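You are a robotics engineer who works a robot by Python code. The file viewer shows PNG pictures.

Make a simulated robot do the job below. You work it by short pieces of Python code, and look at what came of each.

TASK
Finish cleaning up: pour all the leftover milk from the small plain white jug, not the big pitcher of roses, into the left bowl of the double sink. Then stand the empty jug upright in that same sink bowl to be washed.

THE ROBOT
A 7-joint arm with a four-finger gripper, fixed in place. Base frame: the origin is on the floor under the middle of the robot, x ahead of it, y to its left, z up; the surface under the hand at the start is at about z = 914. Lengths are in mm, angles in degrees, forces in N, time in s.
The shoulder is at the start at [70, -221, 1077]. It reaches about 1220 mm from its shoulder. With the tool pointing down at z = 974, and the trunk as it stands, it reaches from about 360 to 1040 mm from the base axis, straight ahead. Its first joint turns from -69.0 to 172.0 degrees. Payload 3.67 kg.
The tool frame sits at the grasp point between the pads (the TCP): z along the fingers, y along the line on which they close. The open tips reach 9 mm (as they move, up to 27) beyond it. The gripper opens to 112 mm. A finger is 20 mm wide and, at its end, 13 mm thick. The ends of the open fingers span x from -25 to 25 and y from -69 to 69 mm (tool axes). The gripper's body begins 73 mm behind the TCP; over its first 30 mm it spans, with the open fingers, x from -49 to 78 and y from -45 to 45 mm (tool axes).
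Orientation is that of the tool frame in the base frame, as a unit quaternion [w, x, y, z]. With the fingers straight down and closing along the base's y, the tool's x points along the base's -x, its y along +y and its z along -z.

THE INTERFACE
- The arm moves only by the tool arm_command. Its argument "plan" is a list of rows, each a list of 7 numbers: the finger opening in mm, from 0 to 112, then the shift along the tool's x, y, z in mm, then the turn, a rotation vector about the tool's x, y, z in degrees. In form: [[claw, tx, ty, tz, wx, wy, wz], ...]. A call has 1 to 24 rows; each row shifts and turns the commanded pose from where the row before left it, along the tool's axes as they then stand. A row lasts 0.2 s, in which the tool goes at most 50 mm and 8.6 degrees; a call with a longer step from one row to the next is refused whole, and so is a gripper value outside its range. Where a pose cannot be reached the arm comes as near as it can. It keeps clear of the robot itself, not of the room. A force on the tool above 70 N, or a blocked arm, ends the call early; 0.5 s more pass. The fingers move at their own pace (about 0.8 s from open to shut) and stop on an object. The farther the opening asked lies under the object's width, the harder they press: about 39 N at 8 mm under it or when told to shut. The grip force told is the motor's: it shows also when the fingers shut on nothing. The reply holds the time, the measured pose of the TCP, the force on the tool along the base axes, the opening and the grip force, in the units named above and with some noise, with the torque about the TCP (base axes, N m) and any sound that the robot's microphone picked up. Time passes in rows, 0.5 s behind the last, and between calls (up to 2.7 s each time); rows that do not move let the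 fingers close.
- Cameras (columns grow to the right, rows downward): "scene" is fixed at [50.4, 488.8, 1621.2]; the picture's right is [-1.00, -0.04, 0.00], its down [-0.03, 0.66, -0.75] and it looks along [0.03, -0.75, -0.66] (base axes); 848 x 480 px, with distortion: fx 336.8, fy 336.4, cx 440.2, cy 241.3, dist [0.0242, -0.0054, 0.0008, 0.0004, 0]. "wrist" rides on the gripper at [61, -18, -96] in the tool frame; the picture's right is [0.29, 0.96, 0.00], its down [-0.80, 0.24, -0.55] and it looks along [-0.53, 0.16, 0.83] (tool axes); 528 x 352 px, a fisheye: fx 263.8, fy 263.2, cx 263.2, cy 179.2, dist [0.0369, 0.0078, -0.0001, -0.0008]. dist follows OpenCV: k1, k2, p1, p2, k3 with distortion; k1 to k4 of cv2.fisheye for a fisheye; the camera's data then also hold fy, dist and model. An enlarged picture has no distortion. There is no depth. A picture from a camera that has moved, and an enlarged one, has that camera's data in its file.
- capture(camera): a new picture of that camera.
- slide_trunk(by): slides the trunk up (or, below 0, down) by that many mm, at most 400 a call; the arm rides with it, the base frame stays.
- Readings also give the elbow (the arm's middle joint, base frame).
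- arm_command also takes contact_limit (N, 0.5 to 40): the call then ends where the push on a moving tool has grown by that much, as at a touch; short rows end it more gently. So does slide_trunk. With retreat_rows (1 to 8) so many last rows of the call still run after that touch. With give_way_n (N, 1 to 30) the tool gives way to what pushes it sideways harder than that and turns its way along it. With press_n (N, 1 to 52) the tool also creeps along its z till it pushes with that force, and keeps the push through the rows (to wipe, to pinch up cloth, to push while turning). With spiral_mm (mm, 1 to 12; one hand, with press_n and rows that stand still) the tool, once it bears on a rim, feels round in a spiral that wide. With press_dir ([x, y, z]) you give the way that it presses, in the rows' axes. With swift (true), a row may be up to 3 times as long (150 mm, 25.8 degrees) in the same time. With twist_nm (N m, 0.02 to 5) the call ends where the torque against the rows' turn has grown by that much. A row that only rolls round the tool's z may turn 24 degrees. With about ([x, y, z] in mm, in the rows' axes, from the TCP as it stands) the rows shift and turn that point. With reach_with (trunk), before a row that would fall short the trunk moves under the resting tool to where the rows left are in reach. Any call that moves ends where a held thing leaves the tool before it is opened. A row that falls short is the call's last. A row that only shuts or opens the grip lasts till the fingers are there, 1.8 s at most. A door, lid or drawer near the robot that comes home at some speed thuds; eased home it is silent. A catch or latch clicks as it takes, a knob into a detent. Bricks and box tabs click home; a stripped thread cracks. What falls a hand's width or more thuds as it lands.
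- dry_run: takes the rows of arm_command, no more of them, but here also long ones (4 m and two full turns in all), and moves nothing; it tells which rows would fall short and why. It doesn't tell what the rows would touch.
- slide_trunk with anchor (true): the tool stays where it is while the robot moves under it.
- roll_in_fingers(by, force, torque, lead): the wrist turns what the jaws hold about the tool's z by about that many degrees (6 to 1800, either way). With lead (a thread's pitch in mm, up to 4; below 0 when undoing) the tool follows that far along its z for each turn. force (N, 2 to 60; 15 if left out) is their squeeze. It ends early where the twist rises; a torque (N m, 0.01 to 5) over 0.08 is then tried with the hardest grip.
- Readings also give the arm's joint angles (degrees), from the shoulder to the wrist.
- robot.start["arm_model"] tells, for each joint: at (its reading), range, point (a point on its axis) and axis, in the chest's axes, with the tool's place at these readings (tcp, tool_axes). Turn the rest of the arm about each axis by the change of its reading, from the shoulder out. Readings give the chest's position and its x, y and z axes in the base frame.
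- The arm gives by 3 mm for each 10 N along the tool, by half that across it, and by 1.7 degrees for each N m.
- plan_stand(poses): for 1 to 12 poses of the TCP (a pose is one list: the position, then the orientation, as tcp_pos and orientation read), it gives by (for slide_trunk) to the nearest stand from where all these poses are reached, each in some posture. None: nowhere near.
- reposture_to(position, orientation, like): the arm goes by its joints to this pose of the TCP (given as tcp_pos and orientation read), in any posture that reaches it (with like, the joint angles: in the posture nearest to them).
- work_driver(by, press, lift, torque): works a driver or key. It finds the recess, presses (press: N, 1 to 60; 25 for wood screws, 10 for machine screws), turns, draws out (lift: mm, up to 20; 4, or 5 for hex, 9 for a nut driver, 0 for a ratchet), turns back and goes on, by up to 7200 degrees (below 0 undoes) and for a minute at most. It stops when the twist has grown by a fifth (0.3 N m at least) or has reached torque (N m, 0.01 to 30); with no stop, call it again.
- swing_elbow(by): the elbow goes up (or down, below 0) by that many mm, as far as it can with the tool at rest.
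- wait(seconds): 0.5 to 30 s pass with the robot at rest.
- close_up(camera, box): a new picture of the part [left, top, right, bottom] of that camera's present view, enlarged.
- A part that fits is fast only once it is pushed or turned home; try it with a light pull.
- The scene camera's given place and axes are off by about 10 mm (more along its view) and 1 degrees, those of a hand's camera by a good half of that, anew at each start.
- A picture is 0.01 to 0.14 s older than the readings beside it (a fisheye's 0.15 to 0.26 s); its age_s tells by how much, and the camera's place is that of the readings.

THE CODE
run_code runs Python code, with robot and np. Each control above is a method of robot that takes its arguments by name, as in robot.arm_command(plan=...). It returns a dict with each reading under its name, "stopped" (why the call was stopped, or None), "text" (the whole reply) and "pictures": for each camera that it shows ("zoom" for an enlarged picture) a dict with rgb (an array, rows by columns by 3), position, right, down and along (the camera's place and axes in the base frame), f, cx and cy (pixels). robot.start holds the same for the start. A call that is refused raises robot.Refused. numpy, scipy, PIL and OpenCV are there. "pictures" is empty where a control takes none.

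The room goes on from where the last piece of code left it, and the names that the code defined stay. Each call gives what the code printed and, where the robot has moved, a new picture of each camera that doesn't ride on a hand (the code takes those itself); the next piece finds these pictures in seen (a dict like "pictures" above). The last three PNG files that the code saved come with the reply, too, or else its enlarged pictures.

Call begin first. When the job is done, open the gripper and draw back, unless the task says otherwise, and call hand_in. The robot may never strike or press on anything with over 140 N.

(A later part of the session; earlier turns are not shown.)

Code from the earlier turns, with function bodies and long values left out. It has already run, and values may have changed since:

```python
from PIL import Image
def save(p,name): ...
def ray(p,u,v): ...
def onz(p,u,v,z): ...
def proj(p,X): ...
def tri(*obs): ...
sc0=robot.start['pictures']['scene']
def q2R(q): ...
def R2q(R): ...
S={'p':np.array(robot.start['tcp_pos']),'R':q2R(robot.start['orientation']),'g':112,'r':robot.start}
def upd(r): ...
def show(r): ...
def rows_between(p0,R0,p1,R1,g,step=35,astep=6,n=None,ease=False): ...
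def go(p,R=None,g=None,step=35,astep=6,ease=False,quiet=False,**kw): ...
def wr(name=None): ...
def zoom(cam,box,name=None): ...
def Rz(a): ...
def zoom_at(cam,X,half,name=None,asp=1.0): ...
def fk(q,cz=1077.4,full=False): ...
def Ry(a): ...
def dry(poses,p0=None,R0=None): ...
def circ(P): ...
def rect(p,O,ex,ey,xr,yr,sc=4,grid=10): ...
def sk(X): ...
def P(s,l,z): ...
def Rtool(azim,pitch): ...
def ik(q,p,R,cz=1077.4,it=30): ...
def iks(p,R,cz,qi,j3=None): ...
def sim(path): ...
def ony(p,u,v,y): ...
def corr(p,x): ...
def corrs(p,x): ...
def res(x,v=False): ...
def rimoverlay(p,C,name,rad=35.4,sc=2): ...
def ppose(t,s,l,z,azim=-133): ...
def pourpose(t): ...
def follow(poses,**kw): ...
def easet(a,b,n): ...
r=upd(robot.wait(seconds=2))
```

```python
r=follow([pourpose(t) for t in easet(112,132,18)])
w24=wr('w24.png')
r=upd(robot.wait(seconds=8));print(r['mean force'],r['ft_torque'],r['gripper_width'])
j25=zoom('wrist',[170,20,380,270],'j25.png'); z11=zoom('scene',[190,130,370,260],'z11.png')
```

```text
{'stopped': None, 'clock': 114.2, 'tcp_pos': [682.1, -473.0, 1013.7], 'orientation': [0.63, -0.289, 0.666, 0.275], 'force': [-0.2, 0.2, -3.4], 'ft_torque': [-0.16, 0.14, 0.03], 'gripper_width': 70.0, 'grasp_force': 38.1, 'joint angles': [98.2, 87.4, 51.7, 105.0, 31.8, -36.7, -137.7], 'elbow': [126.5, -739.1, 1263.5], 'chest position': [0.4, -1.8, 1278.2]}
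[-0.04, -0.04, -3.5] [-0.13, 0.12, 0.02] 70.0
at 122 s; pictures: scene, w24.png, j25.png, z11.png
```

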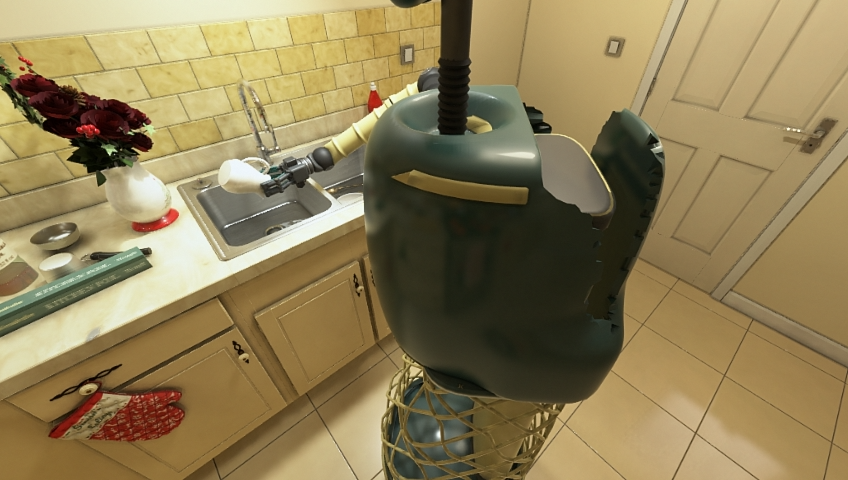

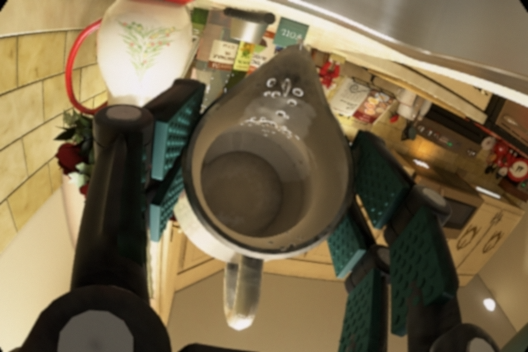

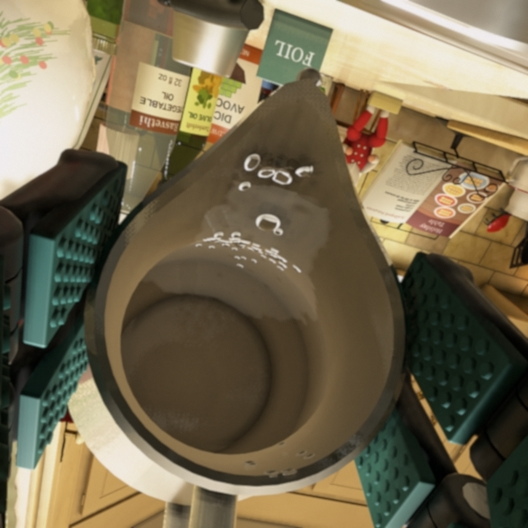

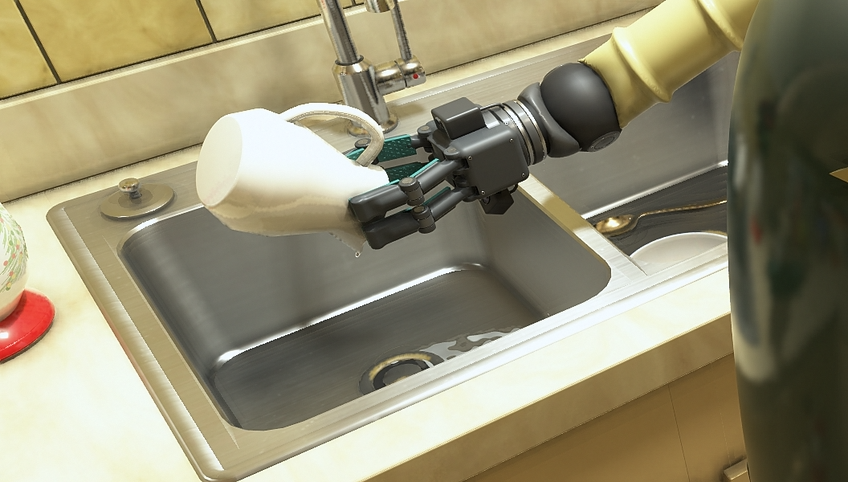

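```python
r=upd(robot.wait(seconds=6));print(r['mean force'])
back=[pourpose(t) for t in easet(132,45,40)]
Rup=Rtool(-133,45)
pup=P(50,-105,975)
dry([pourpose(90),pourpose(45),(pup,Rup),(P(50,-105,855),Rup)])
r=follow(back)
r=go(pup,Rup,step=15,astep=4,ease=True)
r=upd(robot.wait(seconds=1.5));print(r['mean force'],r['ft_torque'],r['gripper_width'])
w26=wr('w26.png'); j26=zoom('wrist',[170,100,370,280],'j26.png'); z11=zoom('scene',[170,120,350,260],'z11.png')
```

```text
[0.12, 0.0, -3.67]
every row is in reach
{'stopped': None, 'clock': 136.7, 'tcp_pos': [694.9, -449.0, 979.2], 'orientation': [0.002, -0.398, 0.917, -0.001], 'force': [-0.4, -0.7, -3.5], 'ft_torque': [-0.12, 0.13, -0.07], 'gripper_width': 70.0, 'grasp_force': 38.0, 'joint angles': [130.3, 53.6, 23.7, 104.9, -72.8, -55.0, -14.6], 'elbow': [337.1, -627.7, 1464.3], 'chest position': [0.5, -2.5, 1283.4]}
{'stopped': None, 'clock': 140.8, 'tcp_pos': [647.8, -493.0, 975.1], 'orientation': [-0.351, -0.371, 0.846, -0.151], 'force': [0.0, 0.1, -4.2], 'ft_torque': [0.01, 0.01, 0.0], 'gripper_width': 70.0, 'grasp_force': 37.7, 'joint angles': [122.8, 33.4, 15.8, 97.0, -68.7, -82.6, -12.4], 'elbow': [459.4, -496.1, 1492.0], 'chest position': [0.6, -2.3, 1283.5]}
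[0.05, -0.03, -3.48] [0.01, -0.03, 0.0] 70.0
at 142 s; pictures: scene, w26.png, j26.png, z11.png
```

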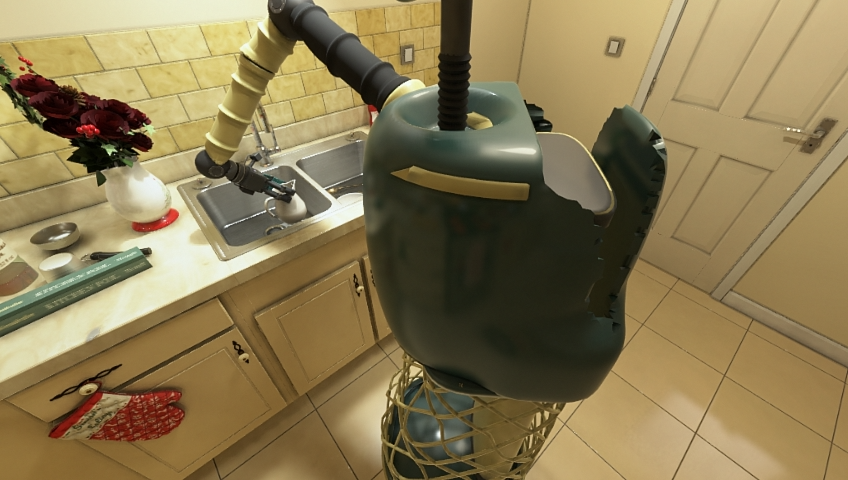

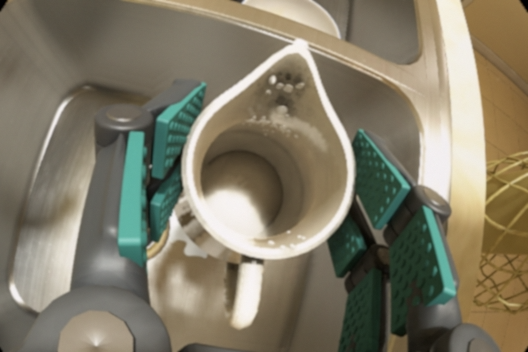

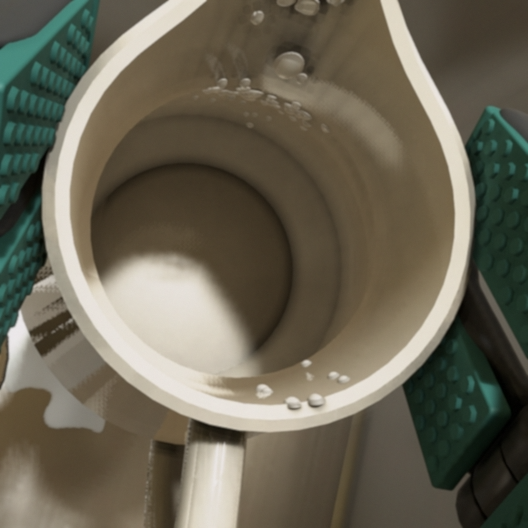

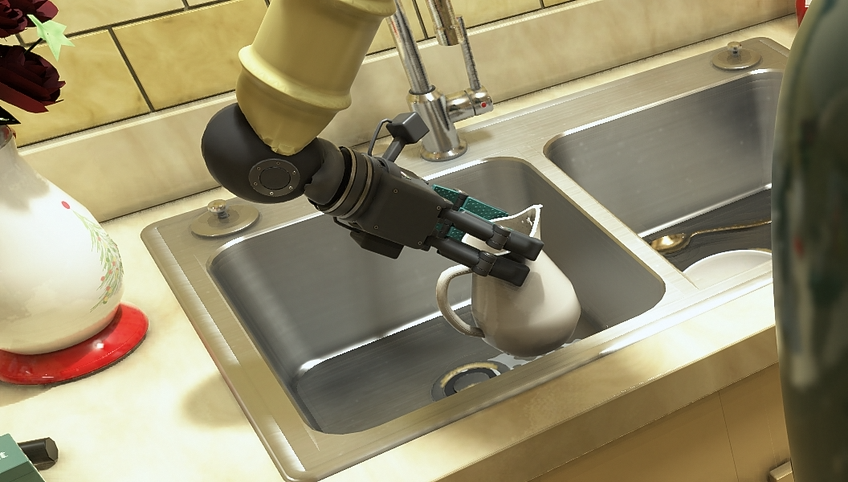

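```python
r=go(P(50,-105,885),Rup,step=10,contact_limit=5)
r=upd(robot.wait(seconds=0.8));print(r['mean force'],r['tcp_pos'])
if r['mean force'][2]<-2.5:
    r=go(P(50,-105,845),Rup,step=1.7,contact_limit=3)
    r=upd(robot.wait(seconds=1.0));print(r['mean force'],r['tcp_pos'],r['ft_torque'])
w27=wr('w27.png'); z11=zoom('scene',[170,130,350,260],'z11.png')
```

```text
{'stopped': None, 'clock': 146.5, 'tcp_pos': [647.1, -491.7, 885.4], 'orientation': [-0.354, -0.367, 0.847, -0.153], 'force': [0.1, 0.7, -3.5], 'ft_torque': [0.03, 0.01, -0.03], 'gripper_width': 70.0, 'grasp_force': 37.1, 'joint angles': [113.5, 31.9, 16.7, 92.9, -70.1, -77.8, -9.8], 'elbow': [493.0, -484.5, 1432.6], 'chest position': [0.3, -2.3, 1284.0]}
[0.15, -0.06, -3.39] [646.9, -492.1, 884.9]
{'stopped': "stopped in row 10: the force on the tool changed by as much as was asked; the commanded pose now lies on the row's line, as far along as the tool got", 'clock': 149.8, 'tcp_pos': [648.0, -492.2, 871.8], 'orientation': [-0.352, -0.369, 0.847, -0.152], 'force': [-0.8, -0.4, -3.6], 'ft_torque': [-0.01, -0.04, 0.03], 'gripper_width': 70.0, 'grasp_force': 37.5, 'joint angles': [112.3, 31.8, 17.0, 92.1, -70.3, -77.2, -9.9], 'elbow': [497.9, -487.1, 1419.5], 'chest position': [0.1, -1.1, 1282.8]}
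  !! stopped in row 10: the force on the tool changed by as much as was asked; the commanded pose now lies on the row's line, as far along as the tool got
[0.03, -0.11, -3.38] [648.1, -492.2, 871.8] [0.02, -0.01, 0.01]
at 151 s; pictures: scene, w27.png, z11.png
```

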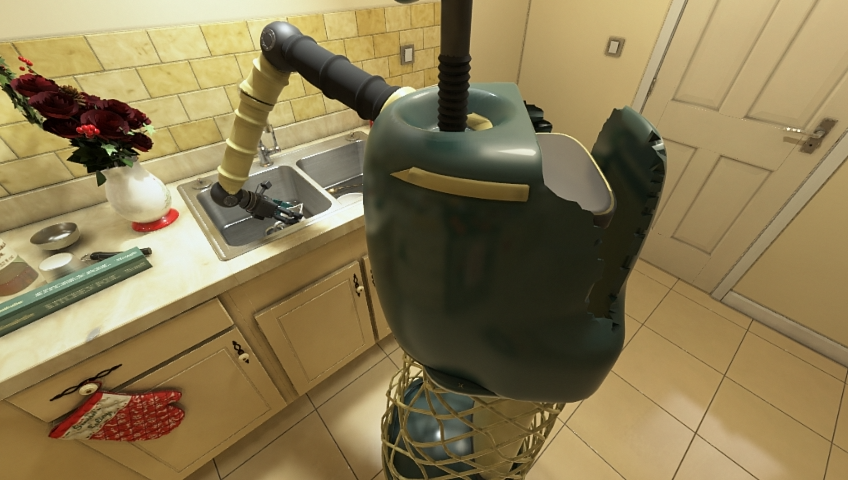

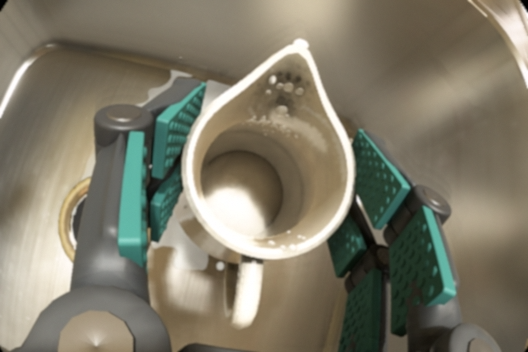

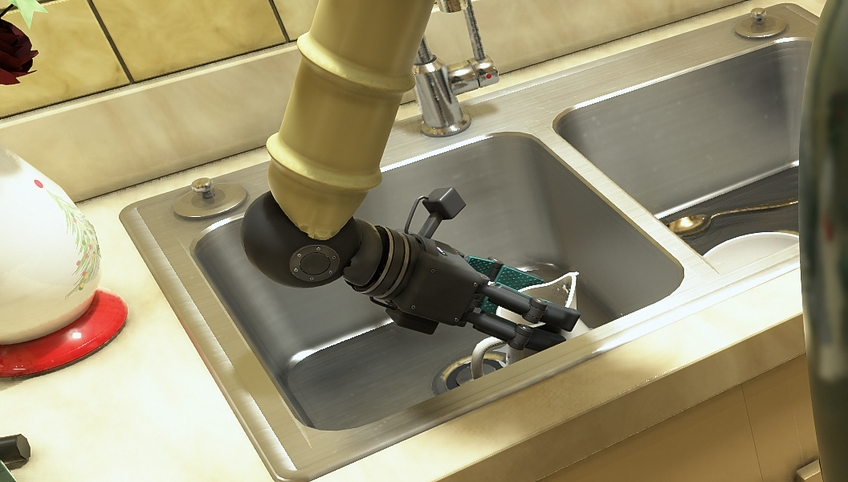

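```python
for i in range(12):
    d=S['R'].T@np.array([0,0,-1.0])
    r=upd(robot.arm_command(plan=[[S['g'],*map(float,d),0,0,0]]+[[S['g'],0,0,0,0,0,0]]*4))
    print(r['tcp_pos'],r.get('mean force'),r['ft_torque'],r['stopped'])
    if r['mean force'][2]>-0.5: break
w27=wr('w27.png')
```

```text
[647.6, -492.4, 871.3] [-0.1, 0.14, -0.9] [0.07, -0.06, 0.01] None
[647.5, -492.1, 870.6] [-0.31, -0.87, 4.7] [0.02, -0.12, -0.03] None
at 153 s; pictures: scene, w27.png
```

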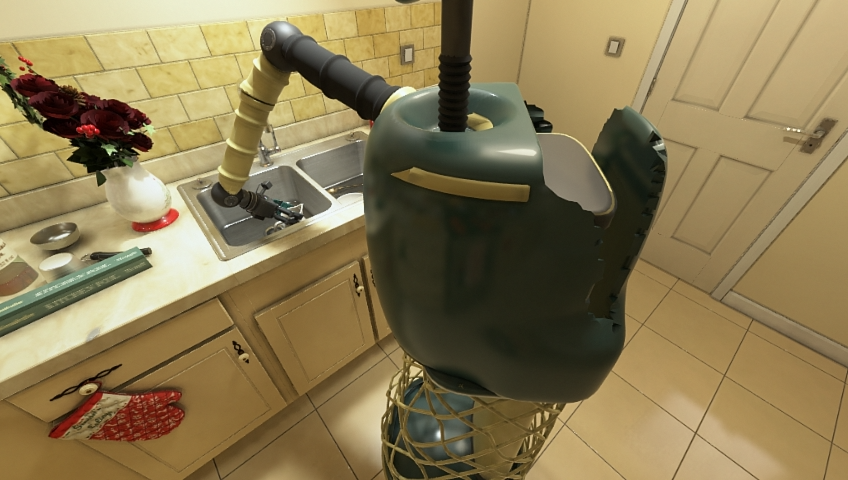

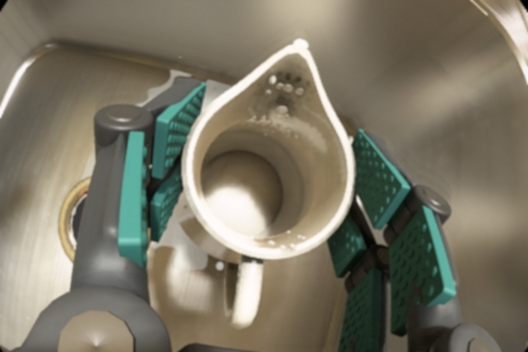

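```python
r=upd(robot.arm_command(plan=[[g,0,0,0,0,0,0] for g in(62,68,73,78,86,94,100,100,100,100)]));show(r); S['g']=100
print(r.get('mean force'))
w28=wr('w28.png')
if abs(r['force'][2])<2 and r['gripper_width']>95:
    r=go(S['p']+[0,0,70],step=10,contact_limit=5)
    robot.wait(seconds=1.0)
    w29=wr('w29.png'); z11=zoom('scene',[170,130,350,260],'z11.png')
```

```text
{'stopped': None, 'clock': 156.6, 'tcp_pos': [647.9, -491.8, 870.9], 'orientation': [-0.349, -0.369, 0.848, -0.151], 'force': [-0.1, -0.7, 0.1], 'ft_torque': [-0.02, 0.02, -0.01], 'gripper_width': 99.9, 'grasp_force': 0.0, 'joint angles': [112.4, 31.8, 16.9, 92.3, -70.2, -76.8, -9.9], 'elbow': [497.4, -489.1, 1421.9], 'chest position': [0.1, -0.9, 1282.8]}
[-0.07, -0.09, -0.55]
{'stopped': None, 'clock': 159.7, 'tcp_pos': [648.1, -491.9, 938.4], 'orientation': [-0.35, -0.368, 0.848, -0.154], 'force': [-0.2, -0.9, 0.2], 'ft_torque': [0.02, 0.01, 0.01], 'gripper_width': 99.9, 'grasp_force': 0.1, 'joint angles': [119.3, 32.9, 16.1, 95.7, -69.5, -80.6, -10.9], 'elbow': [472.2, -493.9, 1469.5], 'chest position': [1.1, -1.2, 1282.9]}
at 161 s; pictures: scene, w28.png, w29.png, z11.png
```

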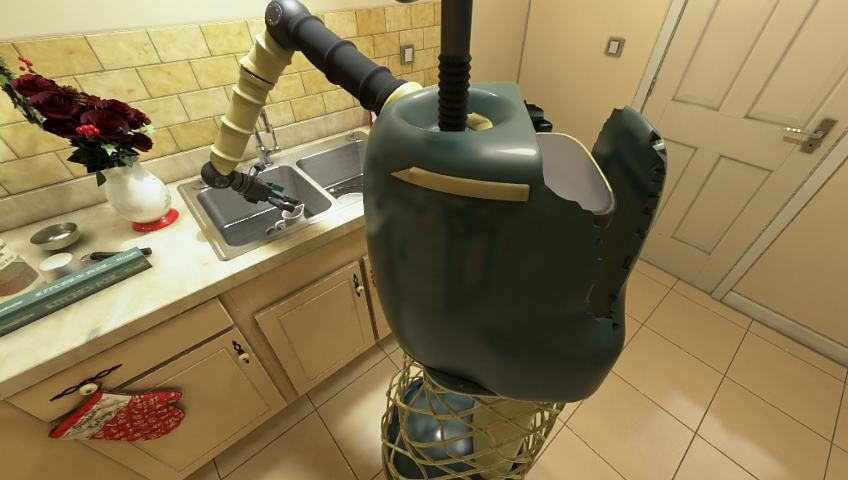

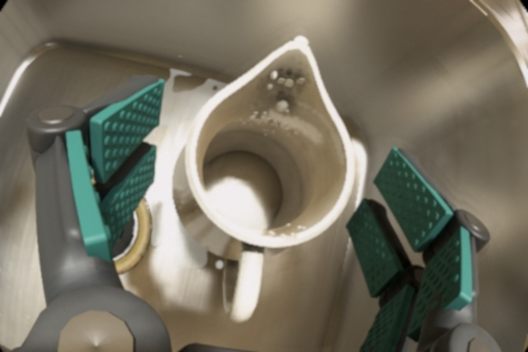

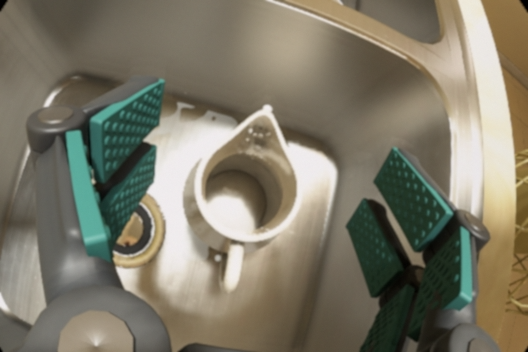

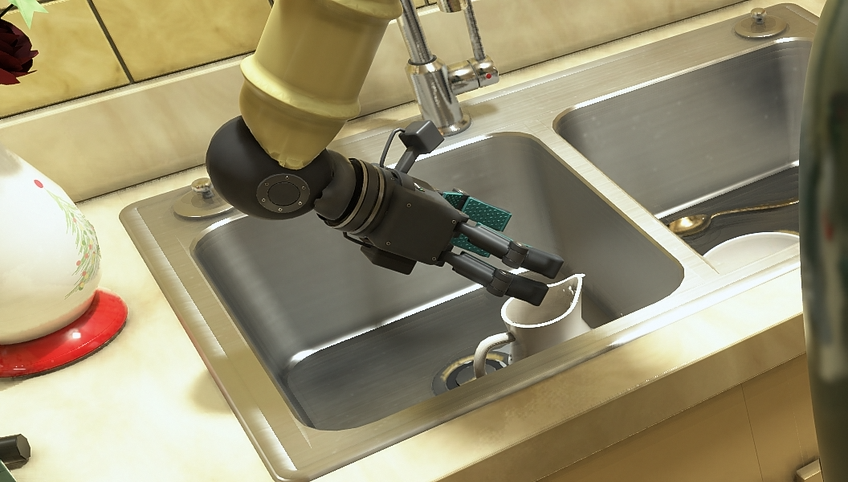

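```python
r=go(P(50,-130,1070),Rup,g=112,step=25)
w30=wr(); j30=zoom_at('wrist',P(55,-105,820),70,'j30.png')
r=go(P(20,-290,1170),Rtool(-133,60),step=25)
r=upd(robot.wait(seconds=2)); 
fin=robot.capture(camera='scene')['pictures']['scene']
a=np.asarray(sc0['rgb'])[30:380,0:380]; b=np.asarray(fin['rgb'])[30:380,0:380]
Image.fromarray(np.hstack([a,b])).resize((1520,700),Image.LANCZOS).save('cmp.png')
z12=zoom('scene',[40,280,200,380],'z12.png')
```

```text
{'stopped': None, 'clock': 162.5, 'tcp_pos': [629.0, -476.1, 1072.3], 'orientation': [-0.353, -0.368, 0.847, -0.152], 'force': [0.9, -0.1, 0.1], 'ft_torque': [0.03, 0.05, 0.0], 'gripper_width': 111.8, 'grasp_force': 0.0, 'joint angles': [133.1, 34.0, 15.3, 102.8, -66.0, -88.3, -12.8], 'elbow': [411.1, -505.2, 1556.7], 'chest position': [1.5, -1.4, 1282.8]}
{'stopped': None, 'clock': 164.8, 'tcp_pos': [533.2, -343.5, 1168.8], 'orientation': [-0.239, -0.387, 0.884, -0.104], 'force': [0.1, -0.8, -0.4], 'ft_torque': [0.02, 0.03, -0.03], 'gripper_width': 111.8, 'grasp_force': 0.1, 'joint angles': [150.3, 37.5, 22.4, 122.5, -57.5, -84.3, -1.0], 'elbow': [308.0, -527.9, 1623.5], 'chest position': [1.2, -3.1, 1276.5]}
at 167 s; pictures: scene, j30.png, cmp.png, z12.png
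```

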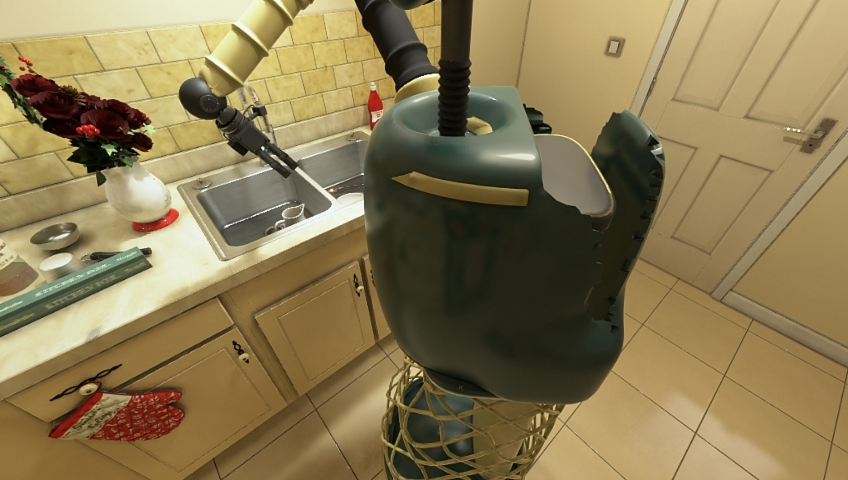

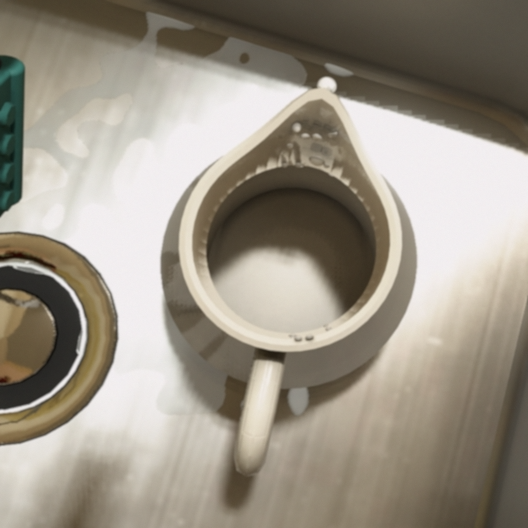

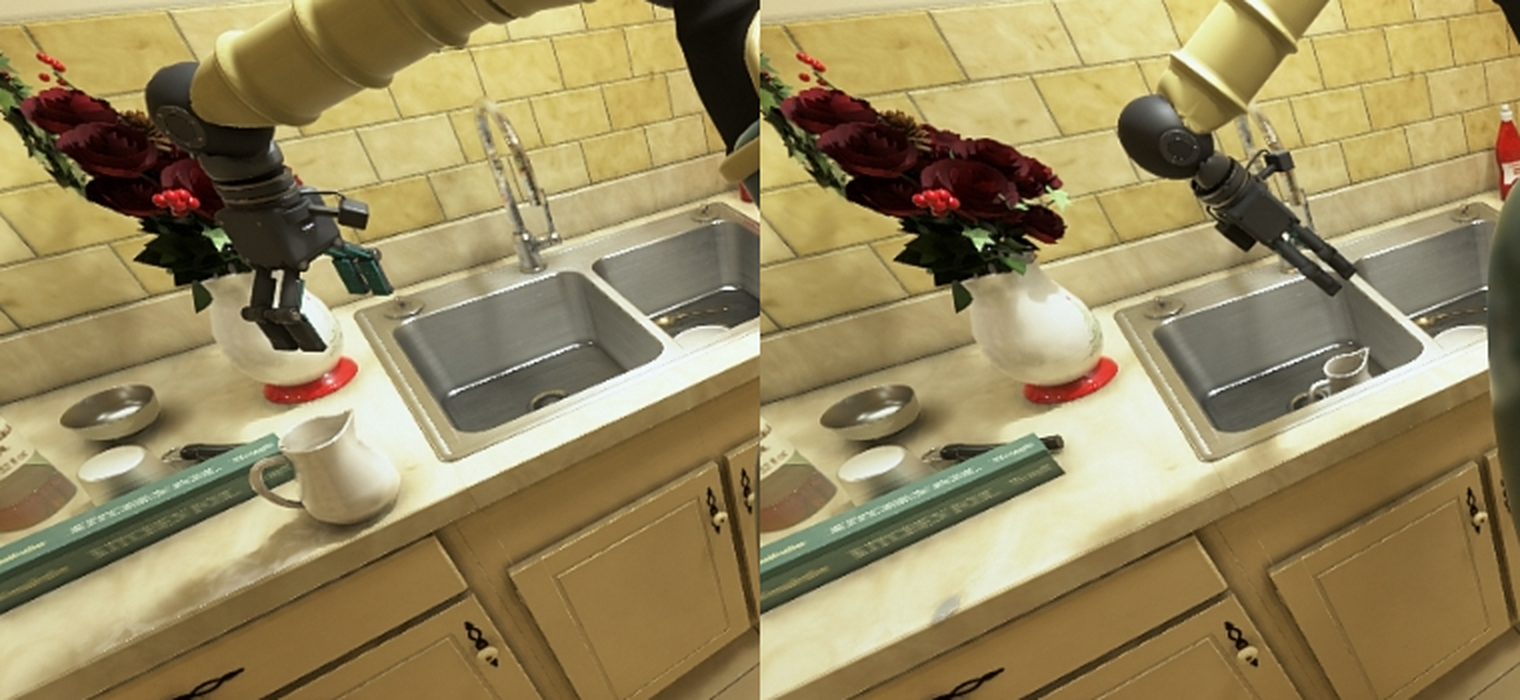

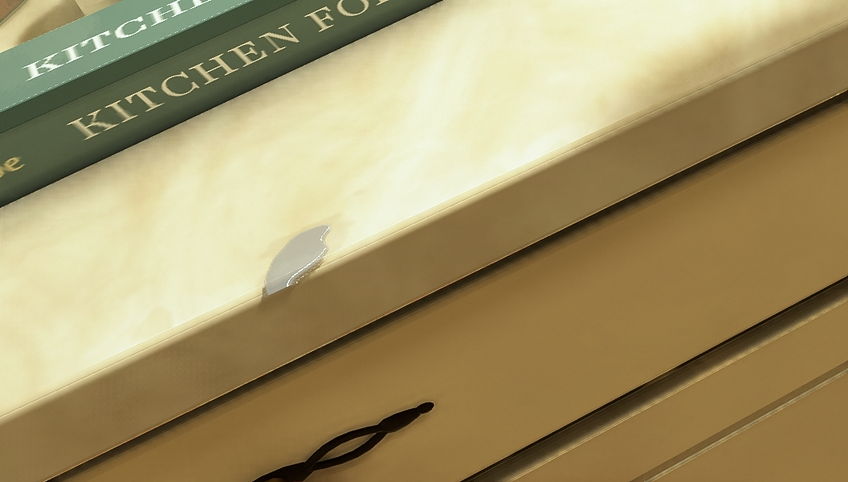

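Request:
hand_in()

```text
Handed in.
```

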